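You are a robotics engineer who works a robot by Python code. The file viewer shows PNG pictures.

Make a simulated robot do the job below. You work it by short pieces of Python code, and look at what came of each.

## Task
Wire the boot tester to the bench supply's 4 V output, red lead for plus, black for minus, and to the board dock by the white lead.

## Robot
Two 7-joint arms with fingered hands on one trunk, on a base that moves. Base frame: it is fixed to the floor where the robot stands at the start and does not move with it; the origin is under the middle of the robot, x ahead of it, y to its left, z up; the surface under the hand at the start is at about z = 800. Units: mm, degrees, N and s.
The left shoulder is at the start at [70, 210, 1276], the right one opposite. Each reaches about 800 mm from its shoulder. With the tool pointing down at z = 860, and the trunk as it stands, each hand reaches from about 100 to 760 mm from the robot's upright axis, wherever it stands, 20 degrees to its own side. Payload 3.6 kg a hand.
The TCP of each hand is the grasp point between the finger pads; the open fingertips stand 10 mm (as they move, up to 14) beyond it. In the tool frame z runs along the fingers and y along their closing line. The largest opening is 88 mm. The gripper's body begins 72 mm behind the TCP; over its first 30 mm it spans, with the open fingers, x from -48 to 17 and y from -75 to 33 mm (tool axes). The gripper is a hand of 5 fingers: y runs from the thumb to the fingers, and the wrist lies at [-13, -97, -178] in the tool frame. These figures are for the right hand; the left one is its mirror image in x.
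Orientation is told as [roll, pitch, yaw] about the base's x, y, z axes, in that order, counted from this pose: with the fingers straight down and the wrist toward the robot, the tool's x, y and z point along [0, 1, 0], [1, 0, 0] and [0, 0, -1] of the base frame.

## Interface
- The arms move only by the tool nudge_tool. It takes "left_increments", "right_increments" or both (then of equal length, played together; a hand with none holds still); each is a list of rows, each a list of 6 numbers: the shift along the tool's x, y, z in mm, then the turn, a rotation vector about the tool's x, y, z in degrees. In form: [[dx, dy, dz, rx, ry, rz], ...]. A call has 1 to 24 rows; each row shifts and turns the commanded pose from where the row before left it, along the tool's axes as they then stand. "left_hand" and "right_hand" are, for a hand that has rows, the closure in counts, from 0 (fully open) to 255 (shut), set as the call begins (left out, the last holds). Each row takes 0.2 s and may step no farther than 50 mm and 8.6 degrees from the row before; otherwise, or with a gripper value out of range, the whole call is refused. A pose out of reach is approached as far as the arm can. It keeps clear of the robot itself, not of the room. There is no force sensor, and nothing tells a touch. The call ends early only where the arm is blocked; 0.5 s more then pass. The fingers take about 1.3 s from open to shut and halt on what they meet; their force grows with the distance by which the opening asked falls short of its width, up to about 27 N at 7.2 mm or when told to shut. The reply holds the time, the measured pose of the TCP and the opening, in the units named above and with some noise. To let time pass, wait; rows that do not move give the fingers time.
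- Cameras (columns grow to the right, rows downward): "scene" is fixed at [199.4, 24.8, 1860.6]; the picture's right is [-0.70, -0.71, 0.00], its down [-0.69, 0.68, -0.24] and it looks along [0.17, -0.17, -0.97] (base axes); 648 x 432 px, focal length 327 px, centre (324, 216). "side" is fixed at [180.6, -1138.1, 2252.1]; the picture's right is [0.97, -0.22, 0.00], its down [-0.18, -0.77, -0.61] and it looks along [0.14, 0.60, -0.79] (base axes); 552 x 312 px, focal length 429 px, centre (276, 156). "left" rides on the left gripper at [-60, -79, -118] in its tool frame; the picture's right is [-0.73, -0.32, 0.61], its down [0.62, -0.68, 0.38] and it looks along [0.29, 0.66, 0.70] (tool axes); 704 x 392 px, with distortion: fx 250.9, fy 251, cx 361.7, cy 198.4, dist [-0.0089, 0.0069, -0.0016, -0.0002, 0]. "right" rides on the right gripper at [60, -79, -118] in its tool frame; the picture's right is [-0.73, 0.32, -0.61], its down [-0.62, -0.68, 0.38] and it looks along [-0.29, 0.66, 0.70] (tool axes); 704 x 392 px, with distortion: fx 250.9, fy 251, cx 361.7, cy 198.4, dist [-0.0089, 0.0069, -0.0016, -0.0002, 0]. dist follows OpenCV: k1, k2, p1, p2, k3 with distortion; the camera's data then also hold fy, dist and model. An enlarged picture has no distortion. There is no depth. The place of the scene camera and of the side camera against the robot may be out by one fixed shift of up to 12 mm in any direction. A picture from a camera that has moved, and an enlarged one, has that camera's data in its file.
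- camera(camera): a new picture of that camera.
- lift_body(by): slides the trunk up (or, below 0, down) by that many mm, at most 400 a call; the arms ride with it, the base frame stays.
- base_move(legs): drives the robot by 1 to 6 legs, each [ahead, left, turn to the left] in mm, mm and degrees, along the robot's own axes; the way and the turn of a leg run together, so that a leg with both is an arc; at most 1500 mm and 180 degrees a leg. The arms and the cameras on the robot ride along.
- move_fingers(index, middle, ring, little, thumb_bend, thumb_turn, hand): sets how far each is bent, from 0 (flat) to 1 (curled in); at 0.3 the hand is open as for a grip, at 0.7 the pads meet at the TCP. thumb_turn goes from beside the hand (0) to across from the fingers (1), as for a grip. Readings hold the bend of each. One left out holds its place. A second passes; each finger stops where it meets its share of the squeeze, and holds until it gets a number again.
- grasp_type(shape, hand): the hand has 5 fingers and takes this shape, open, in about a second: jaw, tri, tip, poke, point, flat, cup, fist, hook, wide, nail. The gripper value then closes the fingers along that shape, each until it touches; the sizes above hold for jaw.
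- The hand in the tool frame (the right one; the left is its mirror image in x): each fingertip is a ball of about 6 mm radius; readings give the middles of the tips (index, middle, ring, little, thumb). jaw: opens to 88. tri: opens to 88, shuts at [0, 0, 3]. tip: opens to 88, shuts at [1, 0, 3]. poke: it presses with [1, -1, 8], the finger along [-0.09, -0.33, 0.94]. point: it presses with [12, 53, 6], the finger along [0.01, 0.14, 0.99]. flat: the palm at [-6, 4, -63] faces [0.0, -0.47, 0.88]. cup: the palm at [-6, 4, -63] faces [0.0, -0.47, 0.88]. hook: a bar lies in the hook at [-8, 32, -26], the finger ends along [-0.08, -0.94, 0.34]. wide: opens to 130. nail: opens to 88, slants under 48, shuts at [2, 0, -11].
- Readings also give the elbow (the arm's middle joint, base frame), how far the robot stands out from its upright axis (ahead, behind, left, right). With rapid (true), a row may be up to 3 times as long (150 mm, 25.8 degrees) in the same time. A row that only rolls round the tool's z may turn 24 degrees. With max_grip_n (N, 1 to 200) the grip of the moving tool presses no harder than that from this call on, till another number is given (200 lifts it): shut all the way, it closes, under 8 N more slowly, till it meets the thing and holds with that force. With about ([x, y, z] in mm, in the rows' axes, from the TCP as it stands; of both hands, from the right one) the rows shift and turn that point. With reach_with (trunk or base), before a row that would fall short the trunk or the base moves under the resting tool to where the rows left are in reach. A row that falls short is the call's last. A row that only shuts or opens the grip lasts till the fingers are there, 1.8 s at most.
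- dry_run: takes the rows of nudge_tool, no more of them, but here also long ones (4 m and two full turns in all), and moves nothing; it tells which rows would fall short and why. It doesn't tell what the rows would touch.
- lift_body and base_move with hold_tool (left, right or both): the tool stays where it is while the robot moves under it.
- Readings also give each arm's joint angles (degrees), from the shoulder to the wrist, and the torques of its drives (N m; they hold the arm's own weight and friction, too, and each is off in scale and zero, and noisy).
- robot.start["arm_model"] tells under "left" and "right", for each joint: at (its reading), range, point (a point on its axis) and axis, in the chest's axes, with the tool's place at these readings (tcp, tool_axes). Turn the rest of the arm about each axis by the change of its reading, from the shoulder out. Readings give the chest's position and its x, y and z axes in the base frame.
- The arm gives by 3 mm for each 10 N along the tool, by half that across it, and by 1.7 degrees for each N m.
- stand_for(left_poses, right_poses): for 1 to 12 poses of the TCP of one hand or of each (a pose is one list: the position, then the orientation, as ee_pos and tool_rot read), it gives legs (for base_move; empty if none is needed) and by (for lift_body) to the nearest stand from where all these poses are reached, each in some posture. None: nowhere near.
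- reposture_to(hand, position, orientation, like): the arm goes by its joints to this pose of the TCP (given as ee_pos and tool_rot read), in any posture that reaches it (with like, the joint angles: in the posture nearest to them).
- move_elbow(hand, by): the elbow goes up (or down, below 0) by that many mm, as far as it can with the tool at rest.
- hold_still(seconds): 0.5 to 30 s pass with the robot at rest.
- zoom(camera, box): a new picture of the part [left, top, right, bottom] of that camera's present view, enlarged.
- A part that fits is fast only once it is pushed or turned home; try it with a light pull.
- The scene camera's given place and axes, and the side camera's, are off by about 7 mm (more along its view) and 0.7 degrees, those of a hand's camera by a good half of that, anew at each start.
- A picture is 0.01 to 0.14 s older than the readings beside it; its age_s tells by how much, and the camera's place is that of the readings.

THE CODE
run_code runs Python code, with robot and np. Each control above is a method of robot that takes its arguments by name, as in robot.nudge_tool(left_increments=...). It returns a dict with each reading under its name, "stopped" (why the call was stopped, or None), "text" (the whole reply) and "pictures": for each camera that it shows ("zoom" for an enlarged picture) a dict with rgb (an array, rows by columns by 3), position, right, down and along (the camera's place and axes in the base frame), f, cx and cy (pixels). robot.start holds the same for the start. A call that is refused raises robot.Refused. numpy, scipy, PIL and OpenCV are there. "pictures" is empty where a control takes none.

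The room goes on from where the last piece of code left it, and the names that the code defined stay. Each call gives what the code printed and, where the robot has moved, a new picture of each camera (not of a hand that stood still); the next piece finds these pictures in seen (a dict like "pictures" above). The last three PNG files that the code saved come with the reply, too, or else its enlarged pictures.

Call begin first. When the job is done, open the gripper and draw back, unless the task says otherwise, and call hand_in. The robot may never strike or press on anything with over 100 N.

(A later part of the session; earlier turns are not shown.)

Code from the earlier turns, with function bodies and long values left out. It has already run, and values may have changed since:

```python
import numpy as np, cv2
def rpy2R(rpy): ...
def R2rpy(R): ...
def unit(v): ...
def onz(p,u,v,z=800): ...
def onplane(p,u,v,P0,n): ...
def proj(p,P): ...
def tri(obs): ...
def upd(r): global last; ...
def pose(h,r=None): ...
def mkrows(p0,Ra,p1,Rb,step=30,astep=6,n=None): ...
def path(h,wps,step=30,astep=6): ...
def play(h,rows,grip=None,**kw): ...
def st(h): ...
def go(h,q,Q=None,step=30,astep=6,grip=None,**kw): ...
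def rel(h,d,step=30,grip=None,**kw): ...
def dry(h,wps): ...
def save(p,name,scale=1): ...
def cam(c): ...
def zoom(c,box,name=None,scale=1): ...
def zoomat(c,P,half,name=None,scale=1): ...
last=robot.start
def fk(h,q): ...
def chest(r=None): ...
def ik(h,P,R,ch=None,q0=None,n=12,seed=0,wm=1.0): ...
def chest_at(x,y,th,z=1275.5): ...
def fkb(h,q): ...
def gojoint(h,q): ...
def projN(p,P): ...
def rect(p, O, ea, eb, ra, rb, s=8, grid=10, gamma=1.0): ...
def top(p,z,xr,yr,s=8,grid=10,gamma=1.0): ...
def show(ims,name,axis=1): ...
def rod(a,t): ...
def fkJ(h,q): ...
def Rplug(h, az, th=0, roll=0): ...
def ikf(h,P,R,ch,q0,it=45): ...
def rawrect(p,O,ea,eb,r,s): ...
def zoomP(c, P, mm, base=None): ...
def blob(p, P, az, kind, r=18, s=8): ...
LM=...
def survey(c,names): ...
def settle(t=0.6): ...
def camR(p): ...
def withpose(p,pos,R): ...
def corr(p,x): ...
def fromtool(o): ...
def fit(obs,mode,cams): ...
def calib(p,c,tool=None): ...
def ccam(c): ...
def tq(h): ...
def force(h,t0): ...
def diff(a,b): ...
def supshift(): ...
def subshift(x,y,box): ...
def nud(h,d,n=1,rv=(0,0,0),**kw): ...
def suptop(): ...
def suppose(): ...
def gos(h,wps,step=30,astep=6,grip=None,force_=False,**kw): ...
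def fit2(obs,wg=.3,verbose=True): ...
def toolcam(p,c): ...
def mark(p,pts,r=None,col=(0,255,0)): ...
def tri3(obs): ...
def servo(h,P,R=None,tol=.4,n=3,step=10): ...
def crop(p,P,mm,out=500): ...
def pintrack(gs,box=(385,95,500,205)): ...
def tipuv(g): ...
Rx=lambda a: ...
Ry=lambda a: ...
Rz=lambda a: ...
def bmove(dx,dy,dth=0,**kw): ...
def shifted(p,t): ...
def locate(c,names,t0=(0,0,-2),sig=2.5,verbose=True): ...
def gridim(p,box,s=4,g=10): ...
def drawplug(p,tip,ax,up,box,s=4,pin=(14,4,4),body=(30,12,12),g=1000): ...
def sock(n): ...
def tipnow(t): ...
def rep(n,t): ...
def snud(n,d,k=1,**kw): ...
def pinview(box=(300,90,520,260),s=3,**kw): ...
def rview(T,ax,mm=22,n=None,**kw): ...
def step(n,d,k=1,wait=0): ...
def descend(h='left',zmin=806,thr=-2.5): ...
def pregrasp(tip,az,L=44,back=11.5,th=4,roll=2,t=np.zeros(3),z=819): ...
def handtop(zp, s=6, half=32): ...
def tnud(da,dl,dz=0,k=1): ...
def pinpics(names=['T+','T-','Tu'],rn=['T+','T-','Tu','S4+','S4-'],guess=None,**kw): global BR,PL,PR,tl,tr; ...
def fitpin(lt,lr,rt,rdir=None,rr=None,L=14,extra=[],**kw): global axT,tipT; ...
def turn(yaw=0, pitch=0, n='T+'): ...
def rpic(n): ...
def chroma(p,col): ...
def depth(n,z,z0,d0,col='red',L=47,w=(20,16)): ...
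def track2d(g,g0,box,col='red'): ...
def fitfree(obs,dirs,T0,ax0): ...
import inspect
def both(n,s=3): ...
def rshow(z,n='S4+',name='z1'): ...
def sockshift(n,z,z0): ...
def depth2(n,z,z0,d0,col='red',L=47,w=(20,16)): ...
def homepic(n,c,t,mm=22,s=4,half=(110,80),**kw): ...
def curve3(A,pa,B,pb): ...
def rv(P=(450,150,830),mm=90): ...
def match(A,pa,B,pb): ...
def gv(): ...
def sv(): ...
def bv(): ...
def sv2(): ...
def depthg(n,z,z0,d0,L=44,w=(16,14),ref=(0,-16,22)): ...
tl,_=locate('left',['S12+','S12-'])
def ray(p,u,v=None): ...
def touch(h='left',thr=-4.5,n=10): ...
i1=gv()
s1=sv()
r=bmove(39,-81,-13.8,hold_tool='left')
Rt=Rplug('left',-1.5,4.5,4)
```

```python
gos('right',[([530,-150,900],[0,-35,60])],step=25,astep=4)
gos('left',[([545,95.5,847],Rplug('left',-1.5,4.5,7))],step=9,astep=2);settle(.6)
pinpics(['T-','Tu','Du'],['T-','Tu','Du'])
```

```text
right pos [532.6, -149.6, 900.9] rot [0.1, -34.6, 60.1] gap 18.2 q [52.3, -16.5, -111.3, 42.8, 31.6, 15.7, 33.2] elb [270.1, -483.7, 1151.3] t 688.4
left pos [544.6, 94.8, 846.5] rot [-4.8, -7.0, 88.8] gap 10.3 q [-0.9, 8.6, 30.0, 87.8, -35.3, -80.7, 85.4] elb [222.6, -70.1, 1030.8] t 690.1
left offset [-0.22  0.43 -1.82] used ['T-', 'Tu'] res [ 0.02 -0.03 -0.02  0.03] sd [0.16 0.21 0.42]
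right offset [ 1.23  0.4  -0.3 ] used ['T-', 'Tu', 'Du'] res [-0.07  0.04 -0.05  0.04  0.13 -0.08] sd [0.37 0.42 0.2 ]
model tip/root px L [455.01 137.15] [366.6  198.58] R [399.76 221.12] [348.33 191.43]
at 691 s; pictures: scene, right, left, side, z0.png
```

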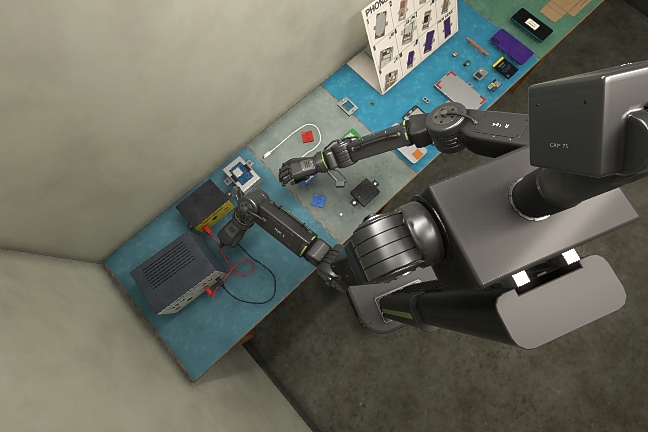

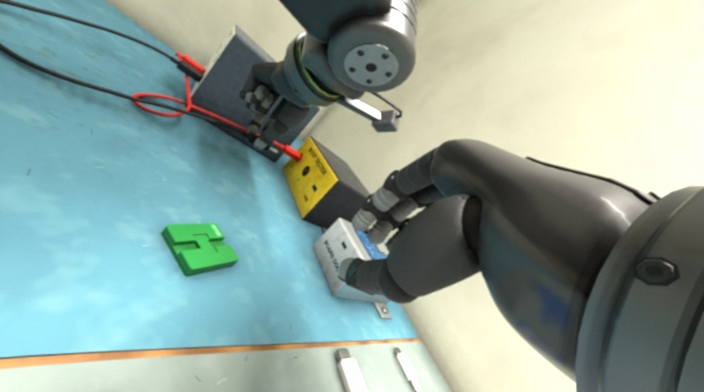

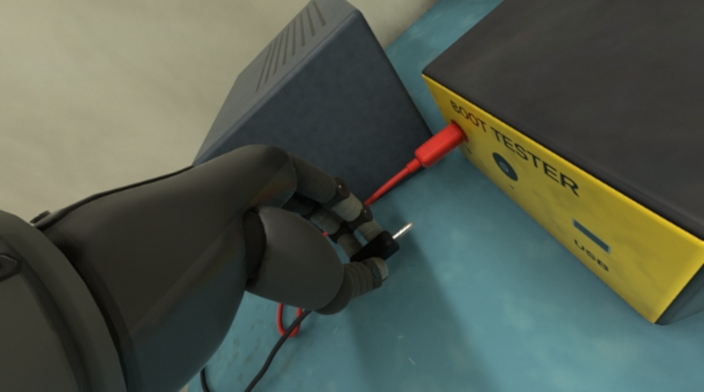

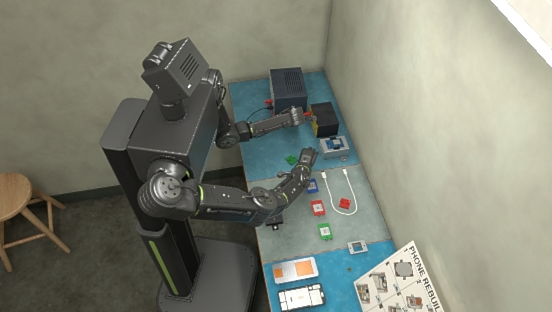

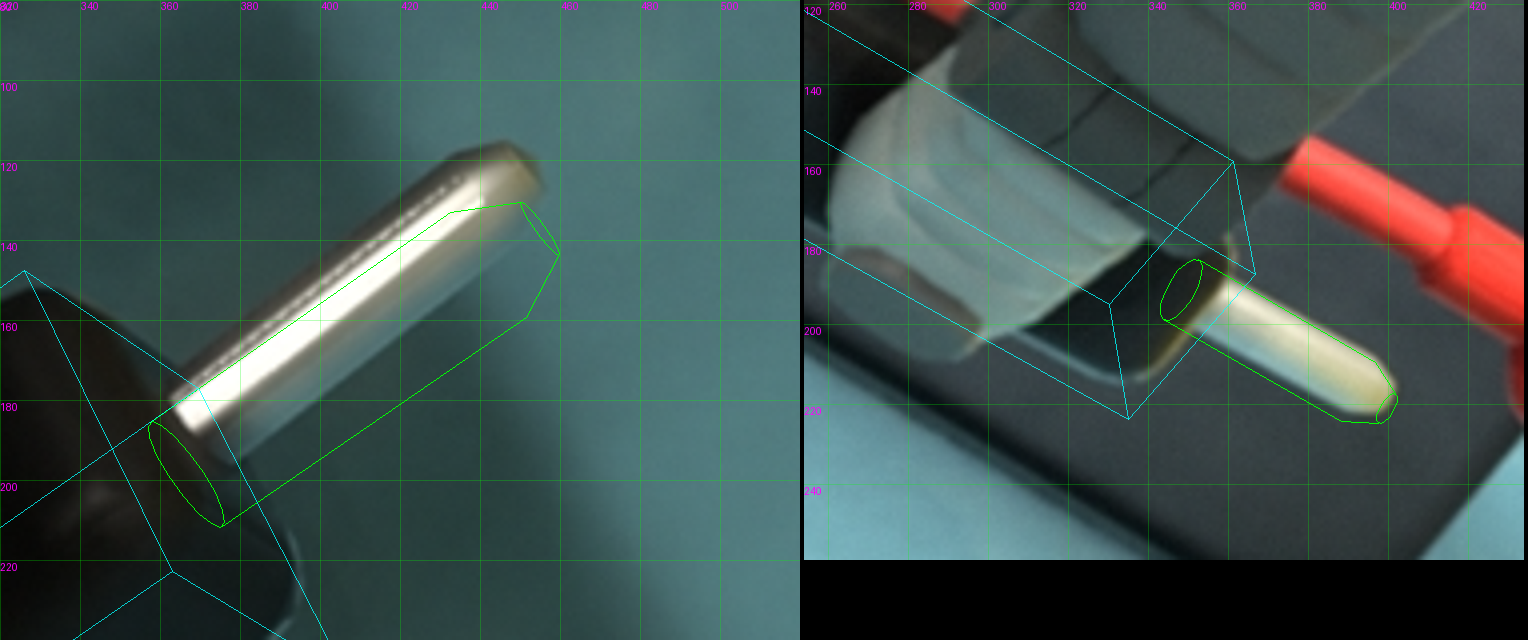

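```python
fitpin(np.array([450,122.]),np.array([363.8,186.3]),np.array([399.3,219.5]),rr=np.array([348.5,190.6]))
d=rep('T-',tl)
```

```text
tipT [-31.42   2.4    3.55] axT [-99.69   3.98   6.75] res [ 0.93  0.28  0.98  0.04 -0.48 -1.61 -0.23 -1.08]
tip vs T- : along -54.16 left 1.27 up 1.99 | axis yaw 2.5 pitch 1.1
at 691 s; pictures: z0.png
```

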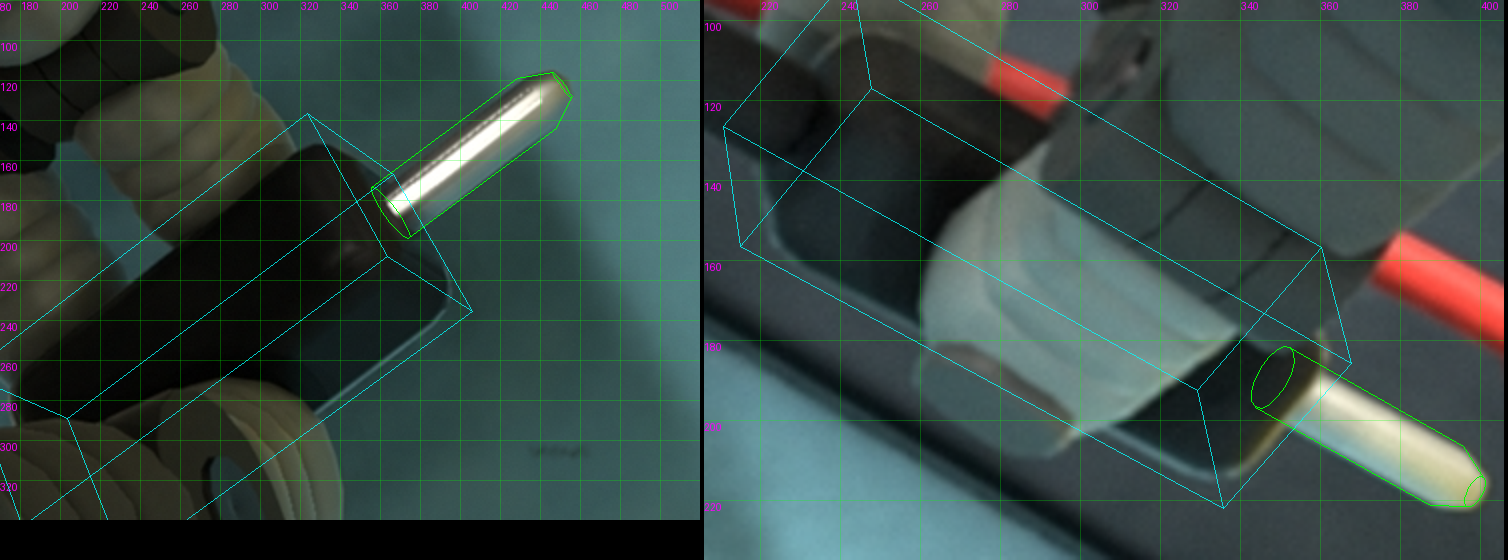

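```python
turn(-2.3,-.3,'T-');snud('T-',[8,-1.3,-2],2);settle(.6)
tl,_=locate('left',['T-','Tu','Du']);d=rep('T-',tl)
i0,g0=pinview()
snud('T-',[-d[0]-8,-d[1]-.4,-d[2]-.4],7);settle(.8)
rep('T-',tl);st('left')
zl,zr=both('T-');show([i0],'z1')
```

```text
left offset [ 0.08  1.6  -1.96] used ['T-', 'Tu'] res [ 0.01 -0.   -0.01 -0.  ] sd [0.15 0.22 0.44]
tip vs T- : along -45.59 left 0.50 up -0.12 | axis yaw 0.0 pitch 0.8
tip vs T- : along -6.85 left -0.78 up -2.22 | axis yaw 0.0 pitch 0.8
left pos [591.4, 91.5, 842.7] rot [-4.4, -7.0, 86.3] gap 9.7 q [6.6, 12.0, 28.2, 77.4, -35.8, -77.7, 85.1] elb [263.5, -65.9, 1041.4] t 696.1
socket px L [484.28  77.96] R [407.6  227.48] tip L [451.07 122.33] R [382.79 223.21]
at 696 s; pictures: scene, left, side, z0.png, z1.png
```

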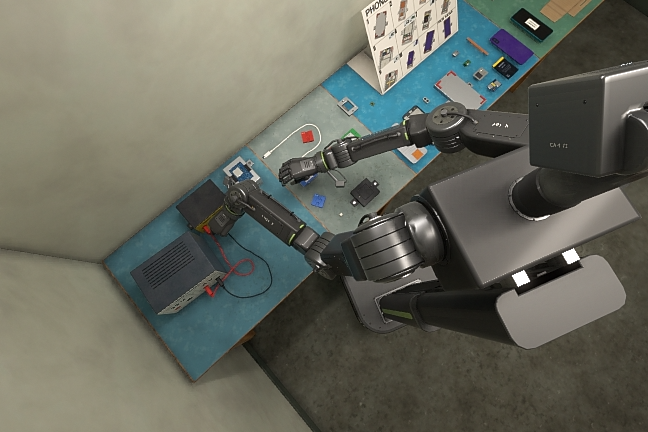

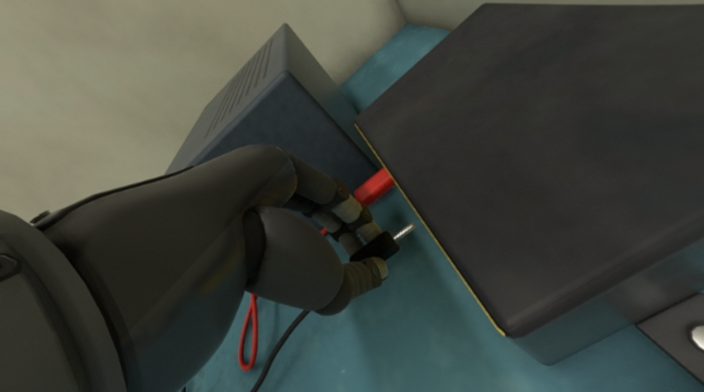

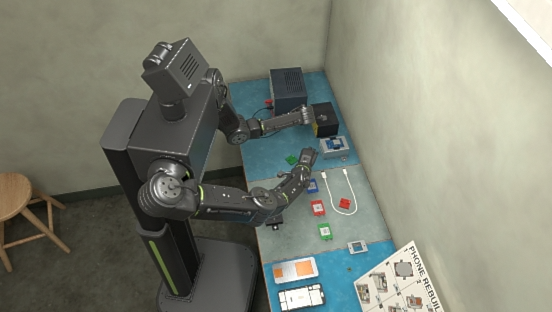

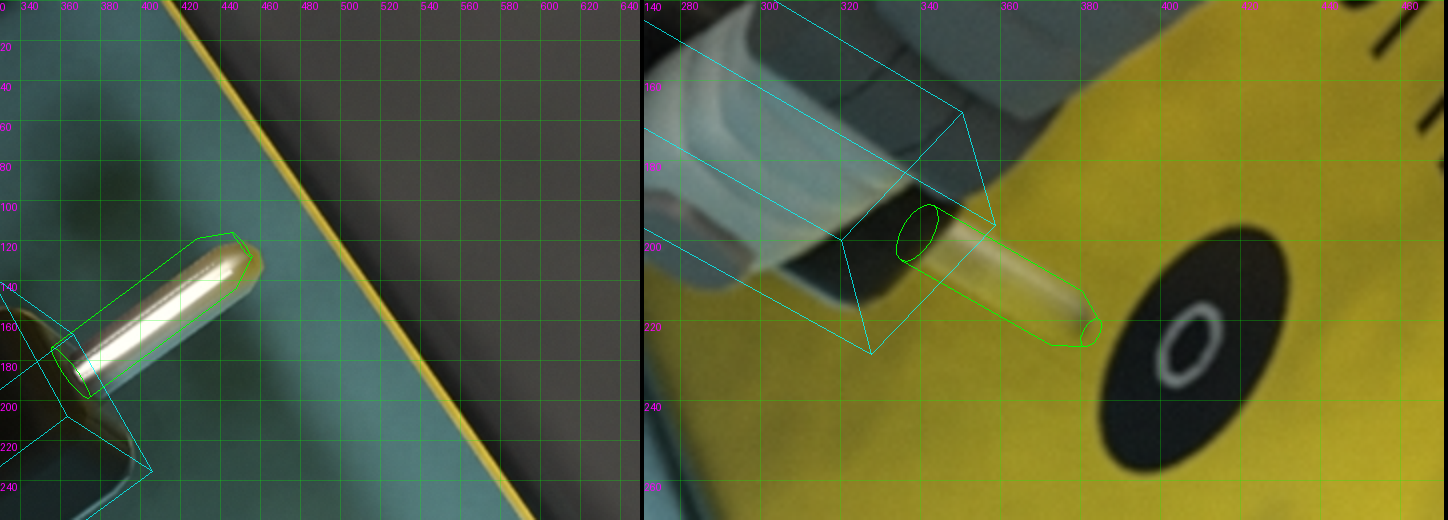

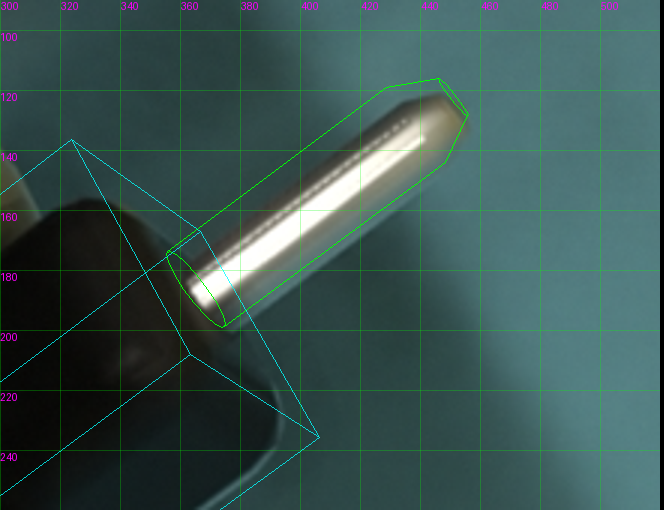

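```python
snud('T-',[3.5,1.4,1.8],3);settle(.8)
rep('T-',tl)
zl,zr=both('T-');rshow(zr,'T-')
```

```text
tip vs T- : along -3.50 left 1.40 up 1.38 | axis yaw 0.0 pitch 0.8
socket px L [483.03 118.42] R [407.85 227.2 ] tip L [451.07 122.33] R [399.54 214.32]
at 698 s; pictures: scene, left, side, z0.png, z1.png
```

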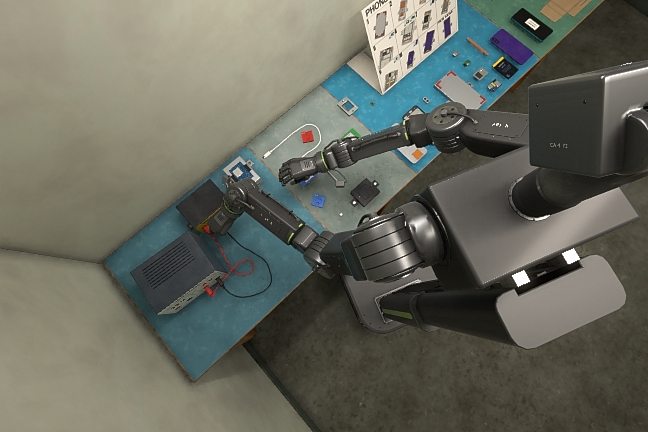

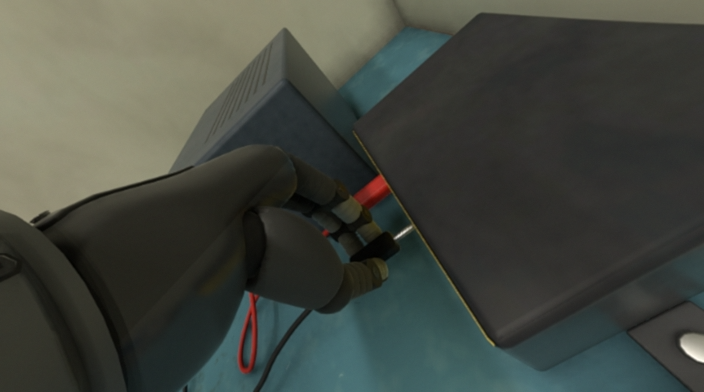

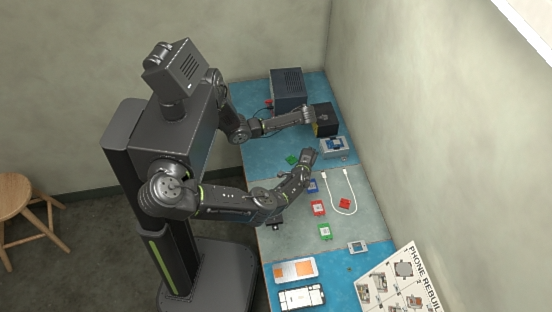

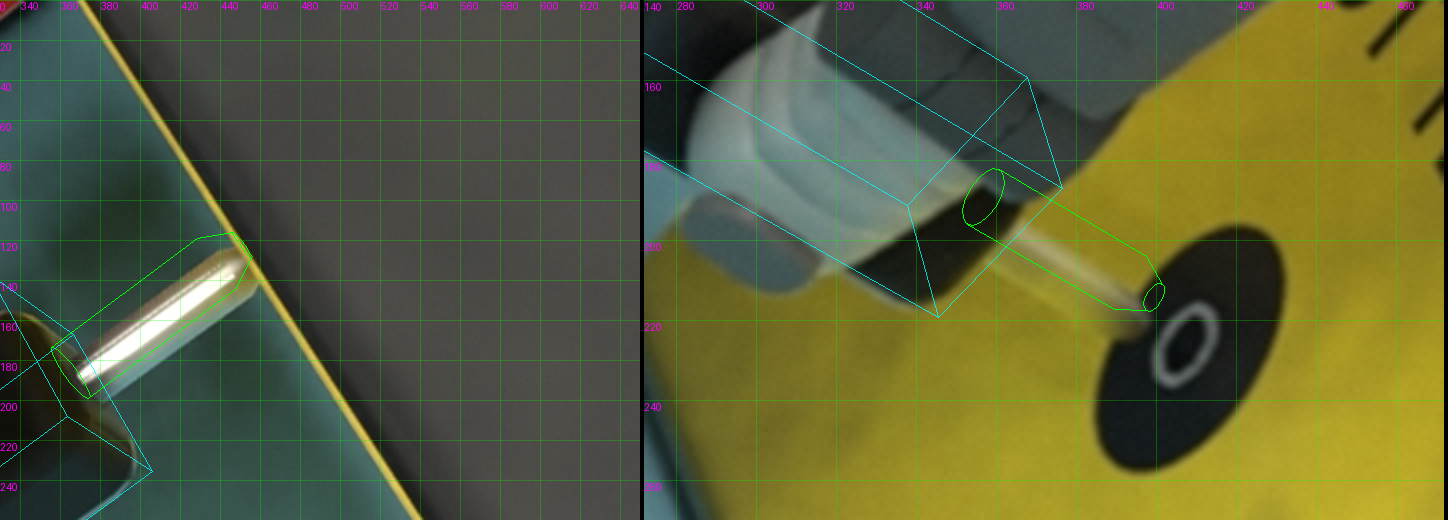

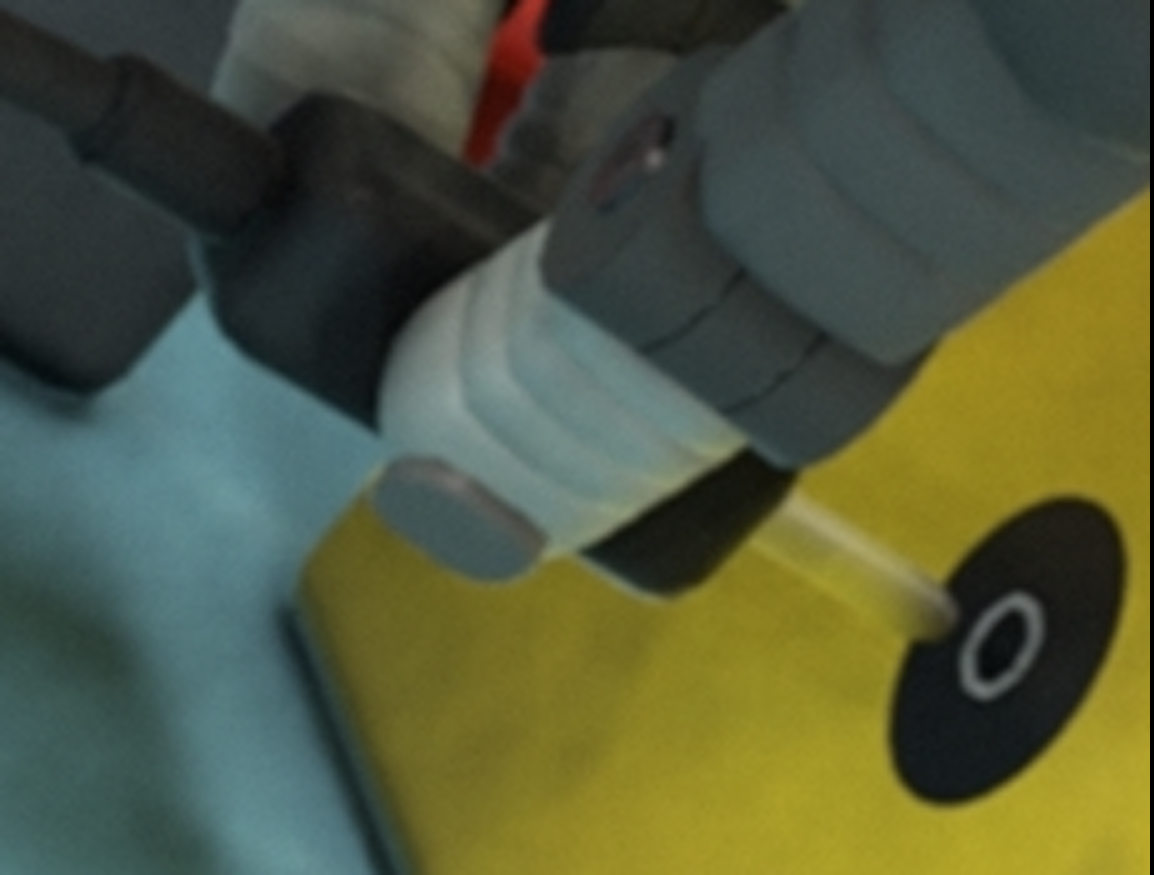

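```python
t0=tq('left');z0=rpic('T-');d0=-3.5
for dd in (2.0,1.7,1.5,1.3):
    f=step('T-',[dd,0,0],1,.5);z=rpic('T-');D=depthg('T-',z,z0,d0,L=18,w=(14,14));print('  depth',D)
    if f>2.5: break
rshow(z,'T-')
```

```text
[595.8  93.5 846.3] F [-0.23 -0.24  0.11] tips [ -7.5  11.1   2.7   7.5   9.7   3.1   0.7 -10.4   1.2]
  depth [-2.59 -0.06  1.  ]
[598.   94.7 845.2] F [ 0.09 -0.04  0.37] tips [ -7.5  11.1   2.7   7.5   9.7   3.1  -1.3 -10.    1.8]
  depth [-1.13 -0.12  0.99]
[598.7  92.9 846.6] F [ 0.41 -0.35  0.78] tips [-7.5 11.1  2.7  7.2  9.7  3.5 -0.5 -8.6  2.2]
  depth [ 0.43 -0.42  0.99]
[601.8  93.4 845.9] F [-0.79  0.51  1.47] tips [ -5.9  11.1   3.5   7.9  10.3   3.4  -0.1 -10.6   2.3]
  depth [2.28 0.03 0.99]
at 703 s; pictures: scene, left, side, z1.png
```

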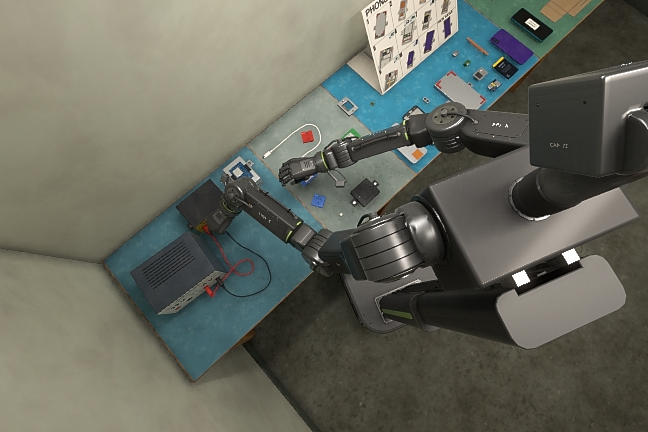

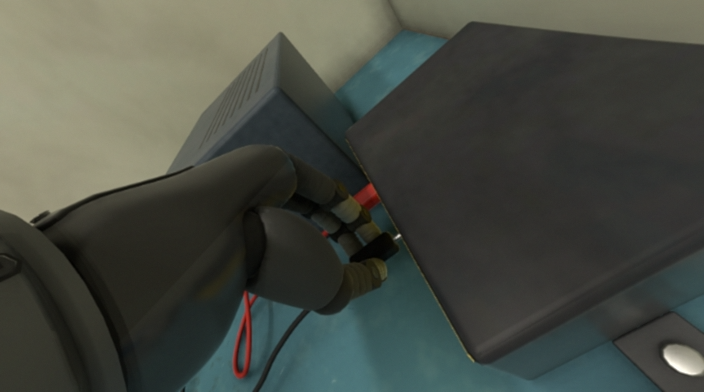

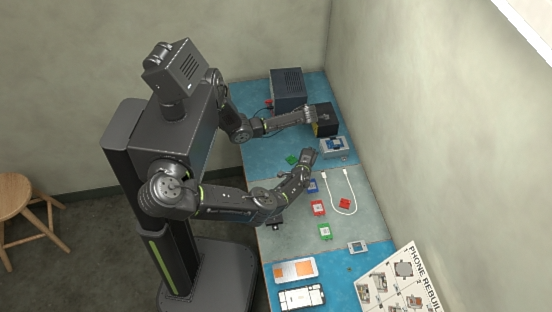

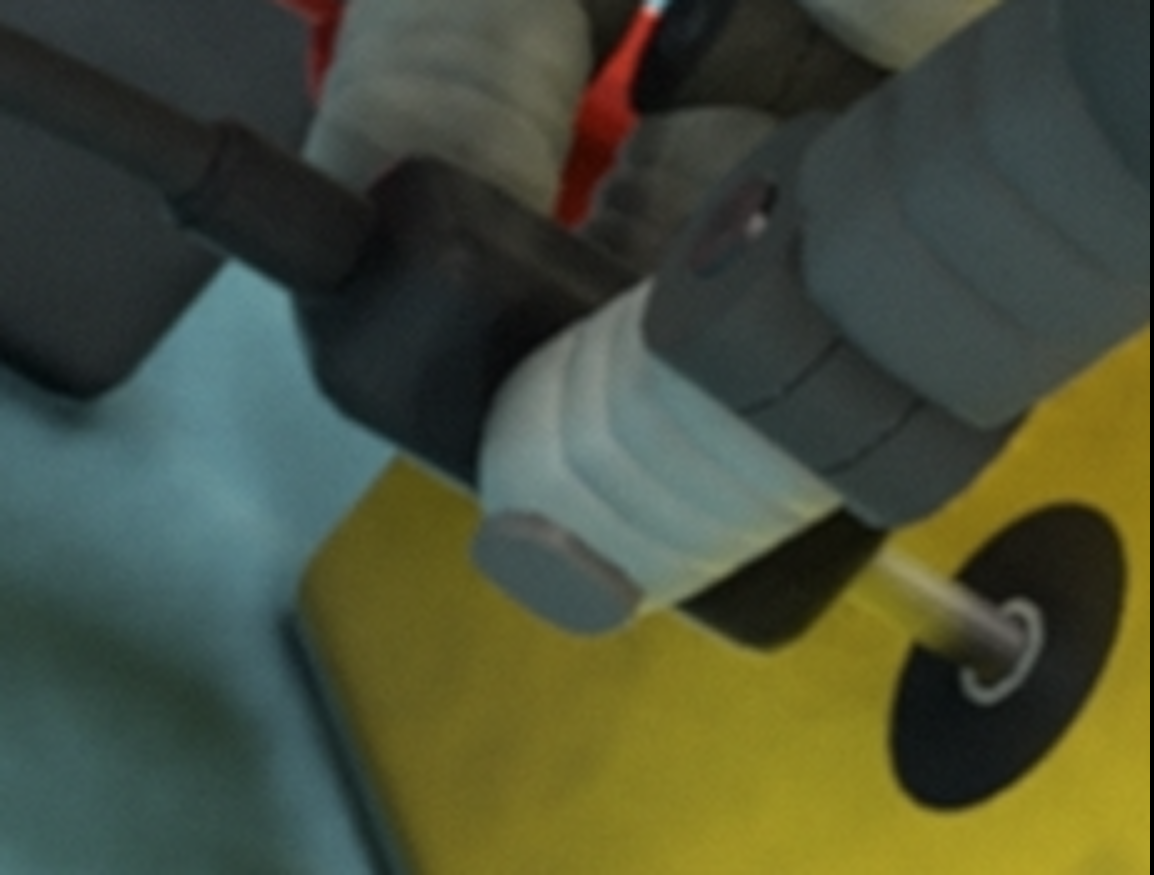

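```python
f=step('T-',[1.1,0,0],1,.5)
snud('T-',[.3,0,0],2,grip=255,max_grip_n=14)
z=rpic('T-');print('squeezed',force('left',t0),depthg('T-',z,z0,d0,L=18,w=(14,14)),np.array(last['left_fingertips'])[[0,1,4]].ravel())
for i in range(9):
    f=step('T-',[2,-.2,-.05],1);z=rpic('T-');print('  depth',depthg('T-',z,z0,d0,L=18,w=(14,14)))
    if f>16: break
rshow(z,'T-')
```

```text
[601.9  94.5 846.1] F [ 2.01 -0.02  0.68] tips [ -5.9  11.1   3.5   7.9  10.3   3.4  -0.1 -10.6   2.3]
squeezed [ 3.23 -0.83 -0.07] [2.42 0.97 0.99] [-6.1 10.1  2.8  7.1  9.8  3.6  0.2 -9.   2.2]
[604.   93.3 845.9] F [ 5.83  0.31 -1.35] tips [-6.1 10.1  2.8  7.1  9.8  3.6  0.2 -9.   2.2]
  depth [3.38 0.67 0.99]
[606.7  93.3 845.1] F [ 5.99  0.14 -1.97] tips [-6.  10.   3.4  7.1  9.8  3.6  0.2 -9.   2.2]
  depth [6.17 0.16 0.99]
[607.7  93.  846. ] F [ 7.4   0.87 -2.03] tips [-6.5 10.4  3.1  7.1  9.8  3.6  0.2 -9.   2.2]
  depth [7.03 0.   0.99]
[609.4  93.1 845.9] F [ 9.98  0.6  -1.49] tips [-6.5 10.4  3.1  7.1  9.8  3.6  0.2 -9.   2.2]
  depth [8.21 1.01 0.99]
[609.3  94.4 846.1] F [12.15  0.12 -1.91] tips [-6.5 10.4  3.1  7.1  9.8  3.6  1.4 -8.3  2.6]
  depth [9.19 0.37 0.99]
[611.3  93.2 847. ] F [14.69  0.13 -1.95] tips [-6.5 10.4  3.1  7.1  9.8  3.6  1.4 -8.3  2.6]
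  depth [10.84  1.65  0.98]
[614.7  92.9 846.1] F [10.97  0.75 -2.13] tips [-6.5 11.1  3.2  9.3 10.   3.1  2.4 -9.4  2.6]
  depth [13.13  0.4   0.98]
[615.1  93.5 845. ] F [11.85  0.97 -2.14] tips [-6.6 11.   3.   8.3  9.7  3.3  1.3 -8.8  1.9]
  depth [14.89  0.24  0.98]
[616.4  92.4 846.4] F [15.21 -0.01 -2.14] tips [-6.6 11.   3.   8.3  9.7  3.3  1.3 -8.8  1.9]
  depth [16.33  0.19  0.98]
at 710 s; pictures: scene, left, side, z1.png
```

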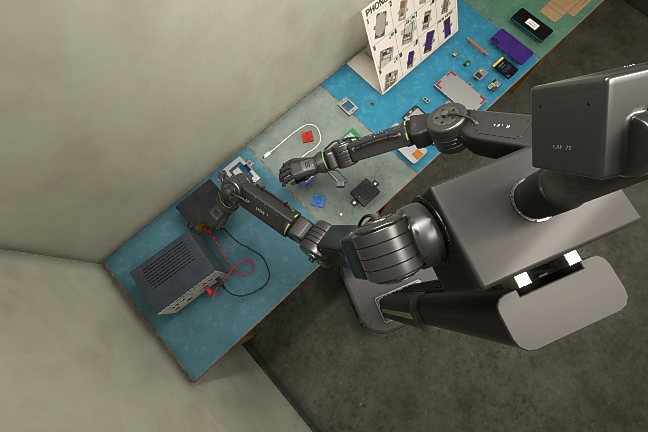

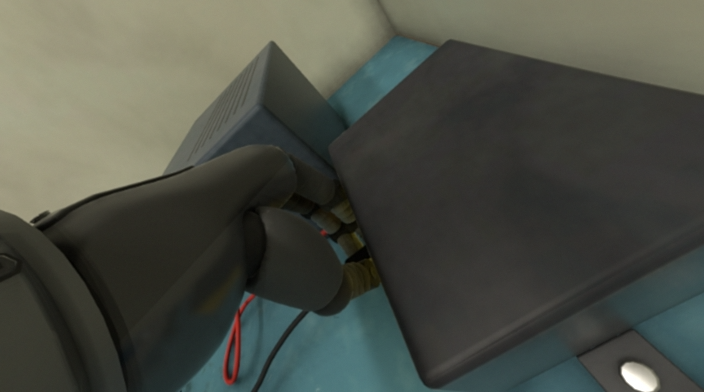

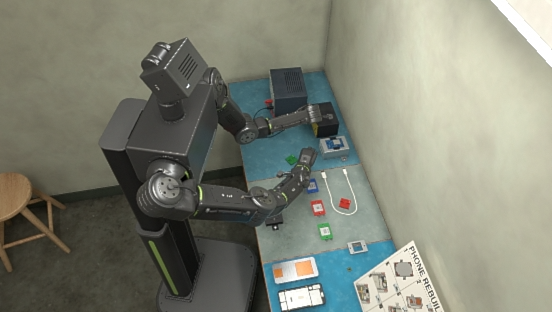

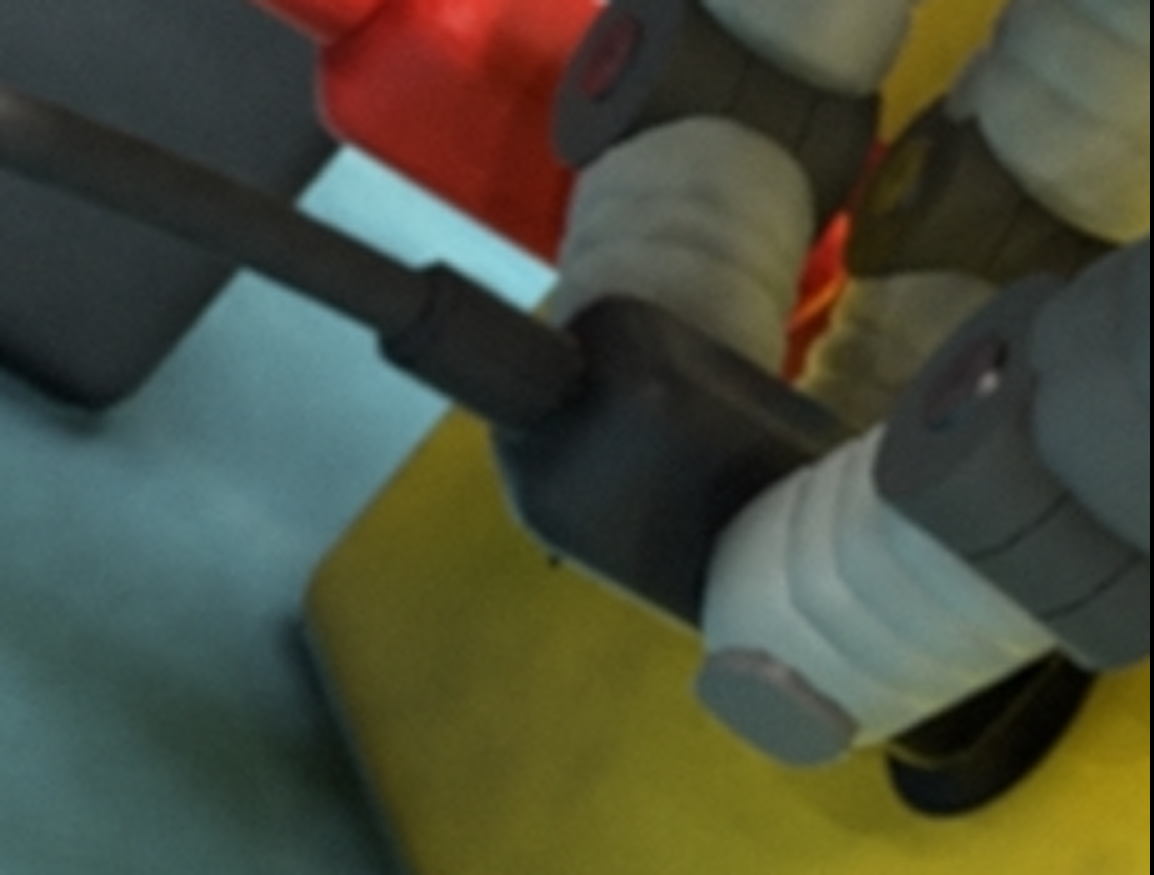

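```python
f=step('T-',[2,0,0],1,.5)
f=step('T-',[-4,.3,.2],2,.5);f=step('T-',[-3.5,.3,.2],2,.5)
snud('T-',[-1,0,0],4,grip=233,max_grip_n=200)
print('eased',force('left',t0))
f=step('T-',[-2.5,0,0],2,.5)
f=step('T-',[2,0,0],2)
nud('left',[0,0,0],4,grip=205)
P,R=pose('left');nud('left',-R[:,2]*30,4)
gos('left',[([550,70,880],Rplug('left',-12,4,7))],step=15,astep=4);settle(.5)
tl,_=locate('left',['Tu','Du']);tr,_=locate('right',['Tu','Du'])
za=zoomP('left',np.array([615,110,842.]),45);zb=zoomP('right',np.array([615,110,842.]),35)
show([za['rgb'],zb['rgb']],'z1')
show([homepic('T-','left',tl,mm=35,half=(150,100),s=3),homepic('T-','right',tr,half=(100,75),s=4)],'z0')
```

```text
[616.6  93.3 845.2] F [18.7   0.31 -2.87] tips [-6.6  9.8  2.6  8.3  9.7  3.3  1.3 -8.8  1.9]
[616.   91.8 844.5] F [ 9.24 -1.9  -0.87] tips [-6.2 11.4  2.8  8.3  9.7  3.3 -0.4 -8.8  1.1]
[614.8  91.8 845.2] F [3.54 0.22 0.07] tips [-6.2 11.4  2.8  8.3  9.7  3.3 -1.4 -9.4  1.6]
eased [-0.71 -0.74  1.46]
[613.1  92.5 845.7] F [-2.26  0.06  0.46] tips [-7.  10.6  3.6  7.8  9.5  3.1 -2.9 -9.8  1.7]
[613.2  93.3 845.1] F [ 4.56  2.47 -2.31] tips [-7.8 10.9  2.9  7.8  9.5  3.1 -1.5 -9.5  2.2]
left pos [549.9, 69.4, 878.3] rot [-4.0, -7.1, 78.1] gap 18.8 q [-2.2, 4.5, 30.8, 98.0, -35.2, -79.4, 72.0] elb [207.6, -83.9, 1030.6] t 721.9
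left offset [-0.27  0.98 -1.61] used ['Tu'] res [-0. -0.] sd [0.7  1.05 2.16]
right offset [ 0.36 -0.83 -1.07] used ['Tu', 'Du'] res [-0.1   0.04  0.1  -0.04] sd [0.52 0.53 0.28]
at 722 s; pictures: scene, left, side, z1.png, z0.png
```

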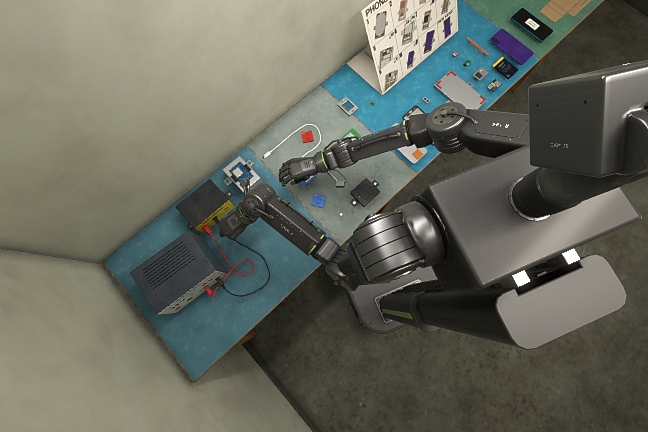

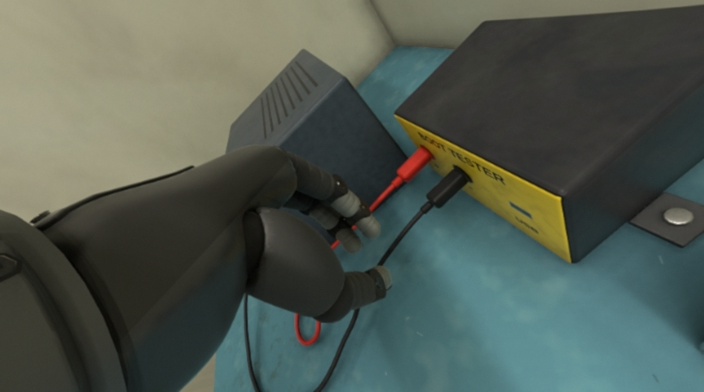

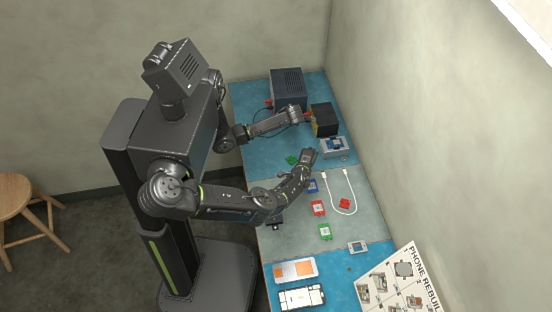

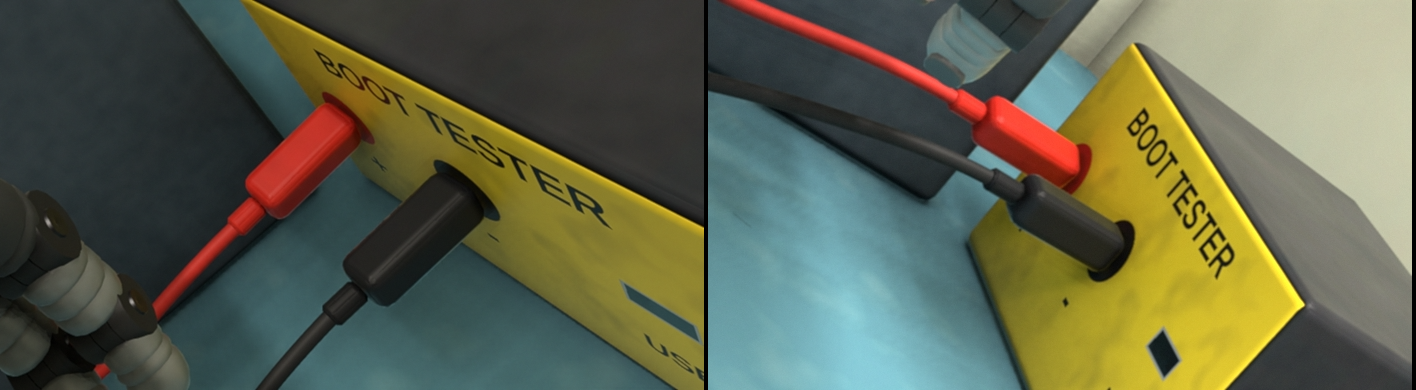

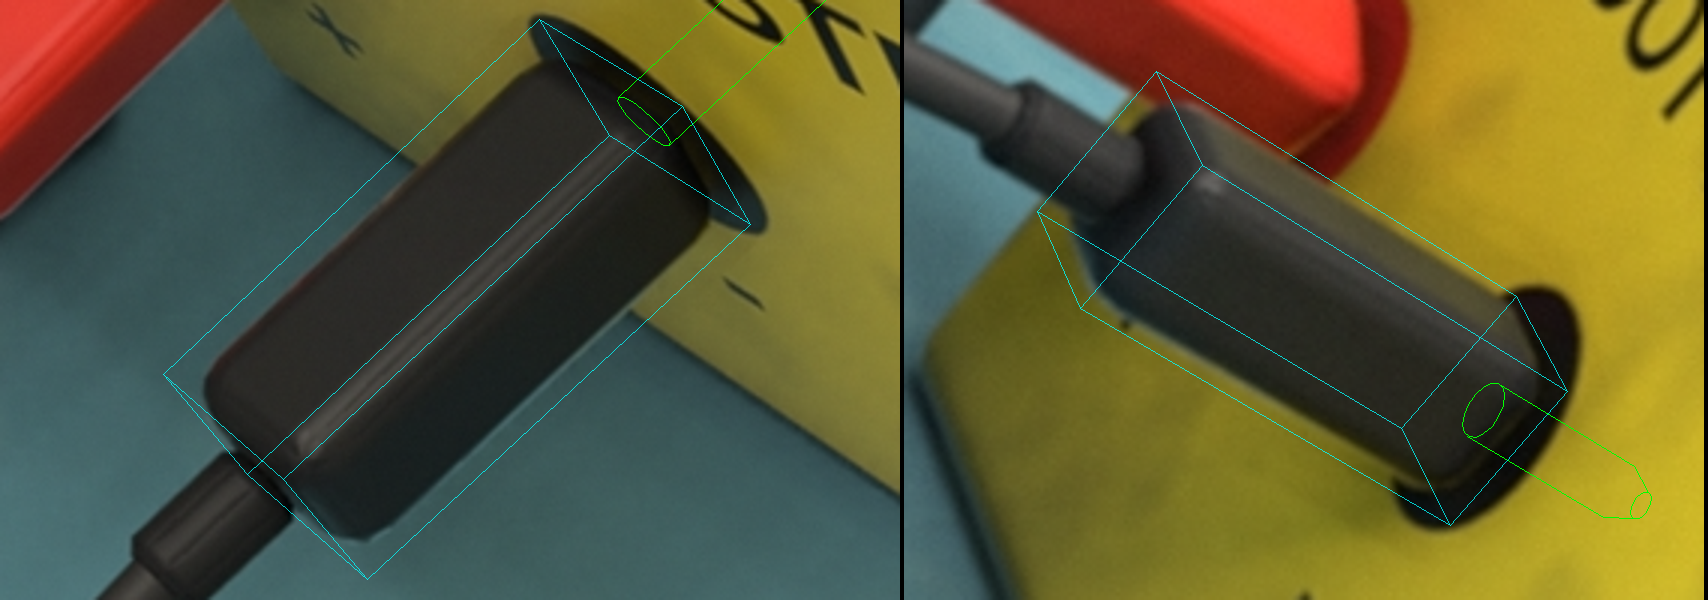

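```python
za=zoomP('left',np.array(LM['Tu'][0]),12);zb=zoomP('right',np.array(LM['Tu'][0]),12);zc=zoomP('right',np.array(LM['Du'][0]),12)
gos('left',[([480,90,950],Rplug('left',-45,4,4))],step=20,astep=5)
gos('right',[([590,-170,900],[0,-15,25]),([605,-195,860],[0,-5,0])],step=20,astep=5);settle(.6)
u1=calib(zoomP('right',np.array([600,-190,804.]),35),'right');u2=calib(zoomP('right',np.array([690,-192,804.]),35),'right')
show([za['rgb'][:,150:550],zb['rgb'][:,150:550],zc['rgb'][:,150:550]],'z1');show([u1['rgb'],u2['rgb']],'z0')
```

```text
left pos [481.7, 88.8, 950.7] rot [-4.1, -4.2, 44.7] gap 18.7 q [-31.0, 13.8, 38.3, 125.4, 3.0, -72.9, 47.3] elb [94.7, 17.7, 1070.8] t 724.5
DRY: right hand would fall short: row 5, 6, 7, 8, 9, 10, 11, 12, 13, 14, 15 (row 5: the arm would meet the robot's body; short by 4.0 mm and 2.0 degrees; no clear posture reaches the last pose from here; it does with the base 71.0 mm ahead and 71.0 to the left; with reach_with the robot looks for a place from which the rows are in reach)
Traceback (most recent call last):
  File "code174", line 4, in <module>
    u1=calib(zoomP('right',np.array([600,-190,804.]),35),'right');u2=calib(zoomP('right',np.array([690,-192,804.]),35),'right')
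  File "code28", line 3, in calib
    return corr(fromtool(dict(c=c,p=p,tool=tool or pose(c))),MC[c])
                ~~~~~~~~^^^^^^^^^^^^^^^^^^^^^^^^^^^^^^^^^^^^
TypeError: 'NoneType' object is not iterable
at 725 s; pictures: scene, left, side, 1800_zoom.png, 1802_zoom.png, 1804_zoom.png
```

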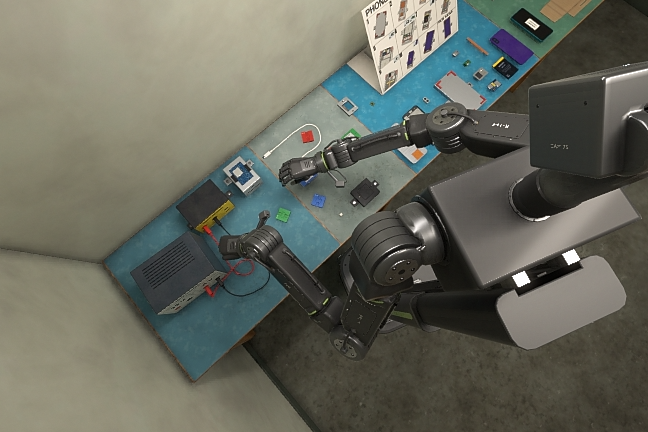

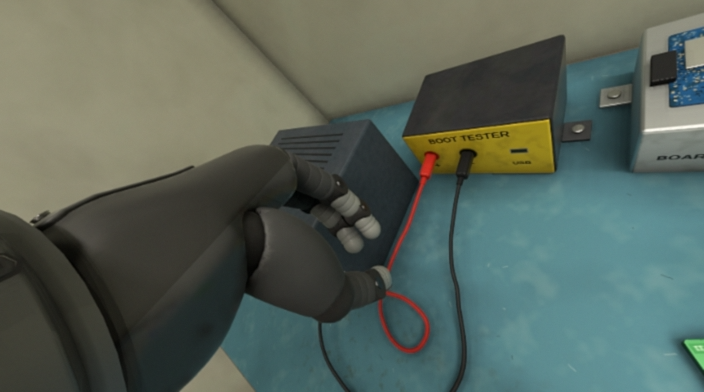

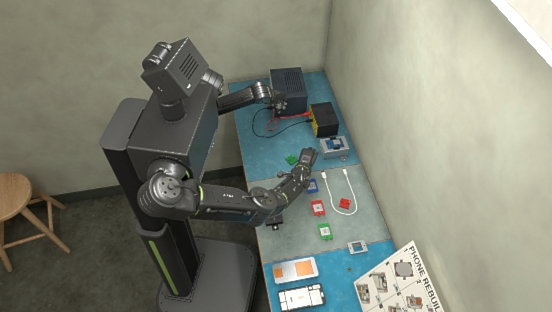

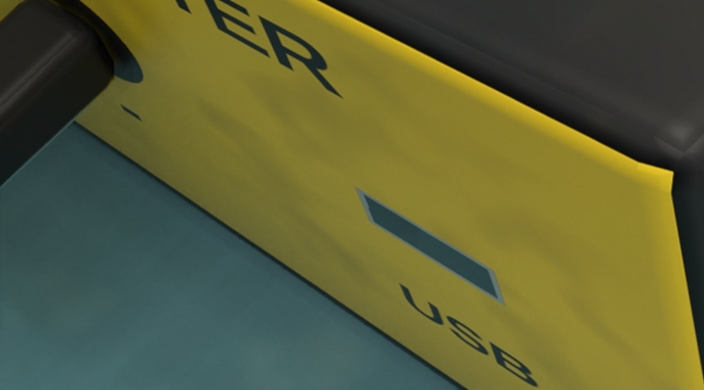

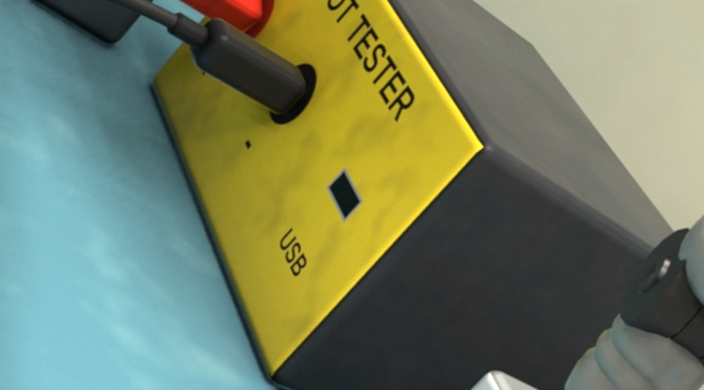

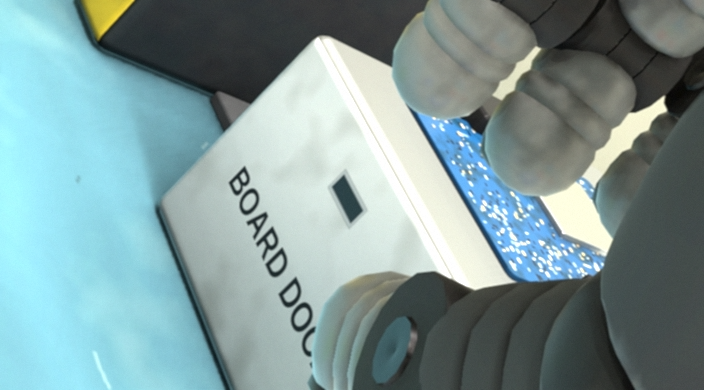

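```python
gos('right',[([480,-260,940],[0,-33,52]),([430,-480,960],[0,-25,35])],step=25,astep=5)
gos('left',[([520,-30,940],Rplug('left',-75,4,2)),([600,-130,900],[0,-8,-10]),([620,-150,870],[0,-8,-10])],step=20,astep=5);settle(.6)
u1=calib(zoomP('left',np.array([600,-195,804.]),35),'left');u2=calib(zoomP('left',np.array([690,-195,804.]),35),'left')
show([u1['rgb'],u2['rgb']],'z0')
```

```text
right pos [429.3, -481.9, 960.1] rot [0.1, -25.2, 35.0] gap 18.2 q [41.0, 49.0, -81.1, 111.4, 21.5, -15.5, 31.0] elb [82.6, -756.8, 1172.6] t 728.8
left pos [619.4, -150.2, 866.8] rot [0.0, -7.9, -9.9] gap 18.7 q [-5.1, 24.1, -0.6, 96.7, 9.3, -47.8, 21.0] elb [233.5, -2.6, 1053.3] t 733.2
at 734 s; pictures: scene, right, left, side, z0.png
```

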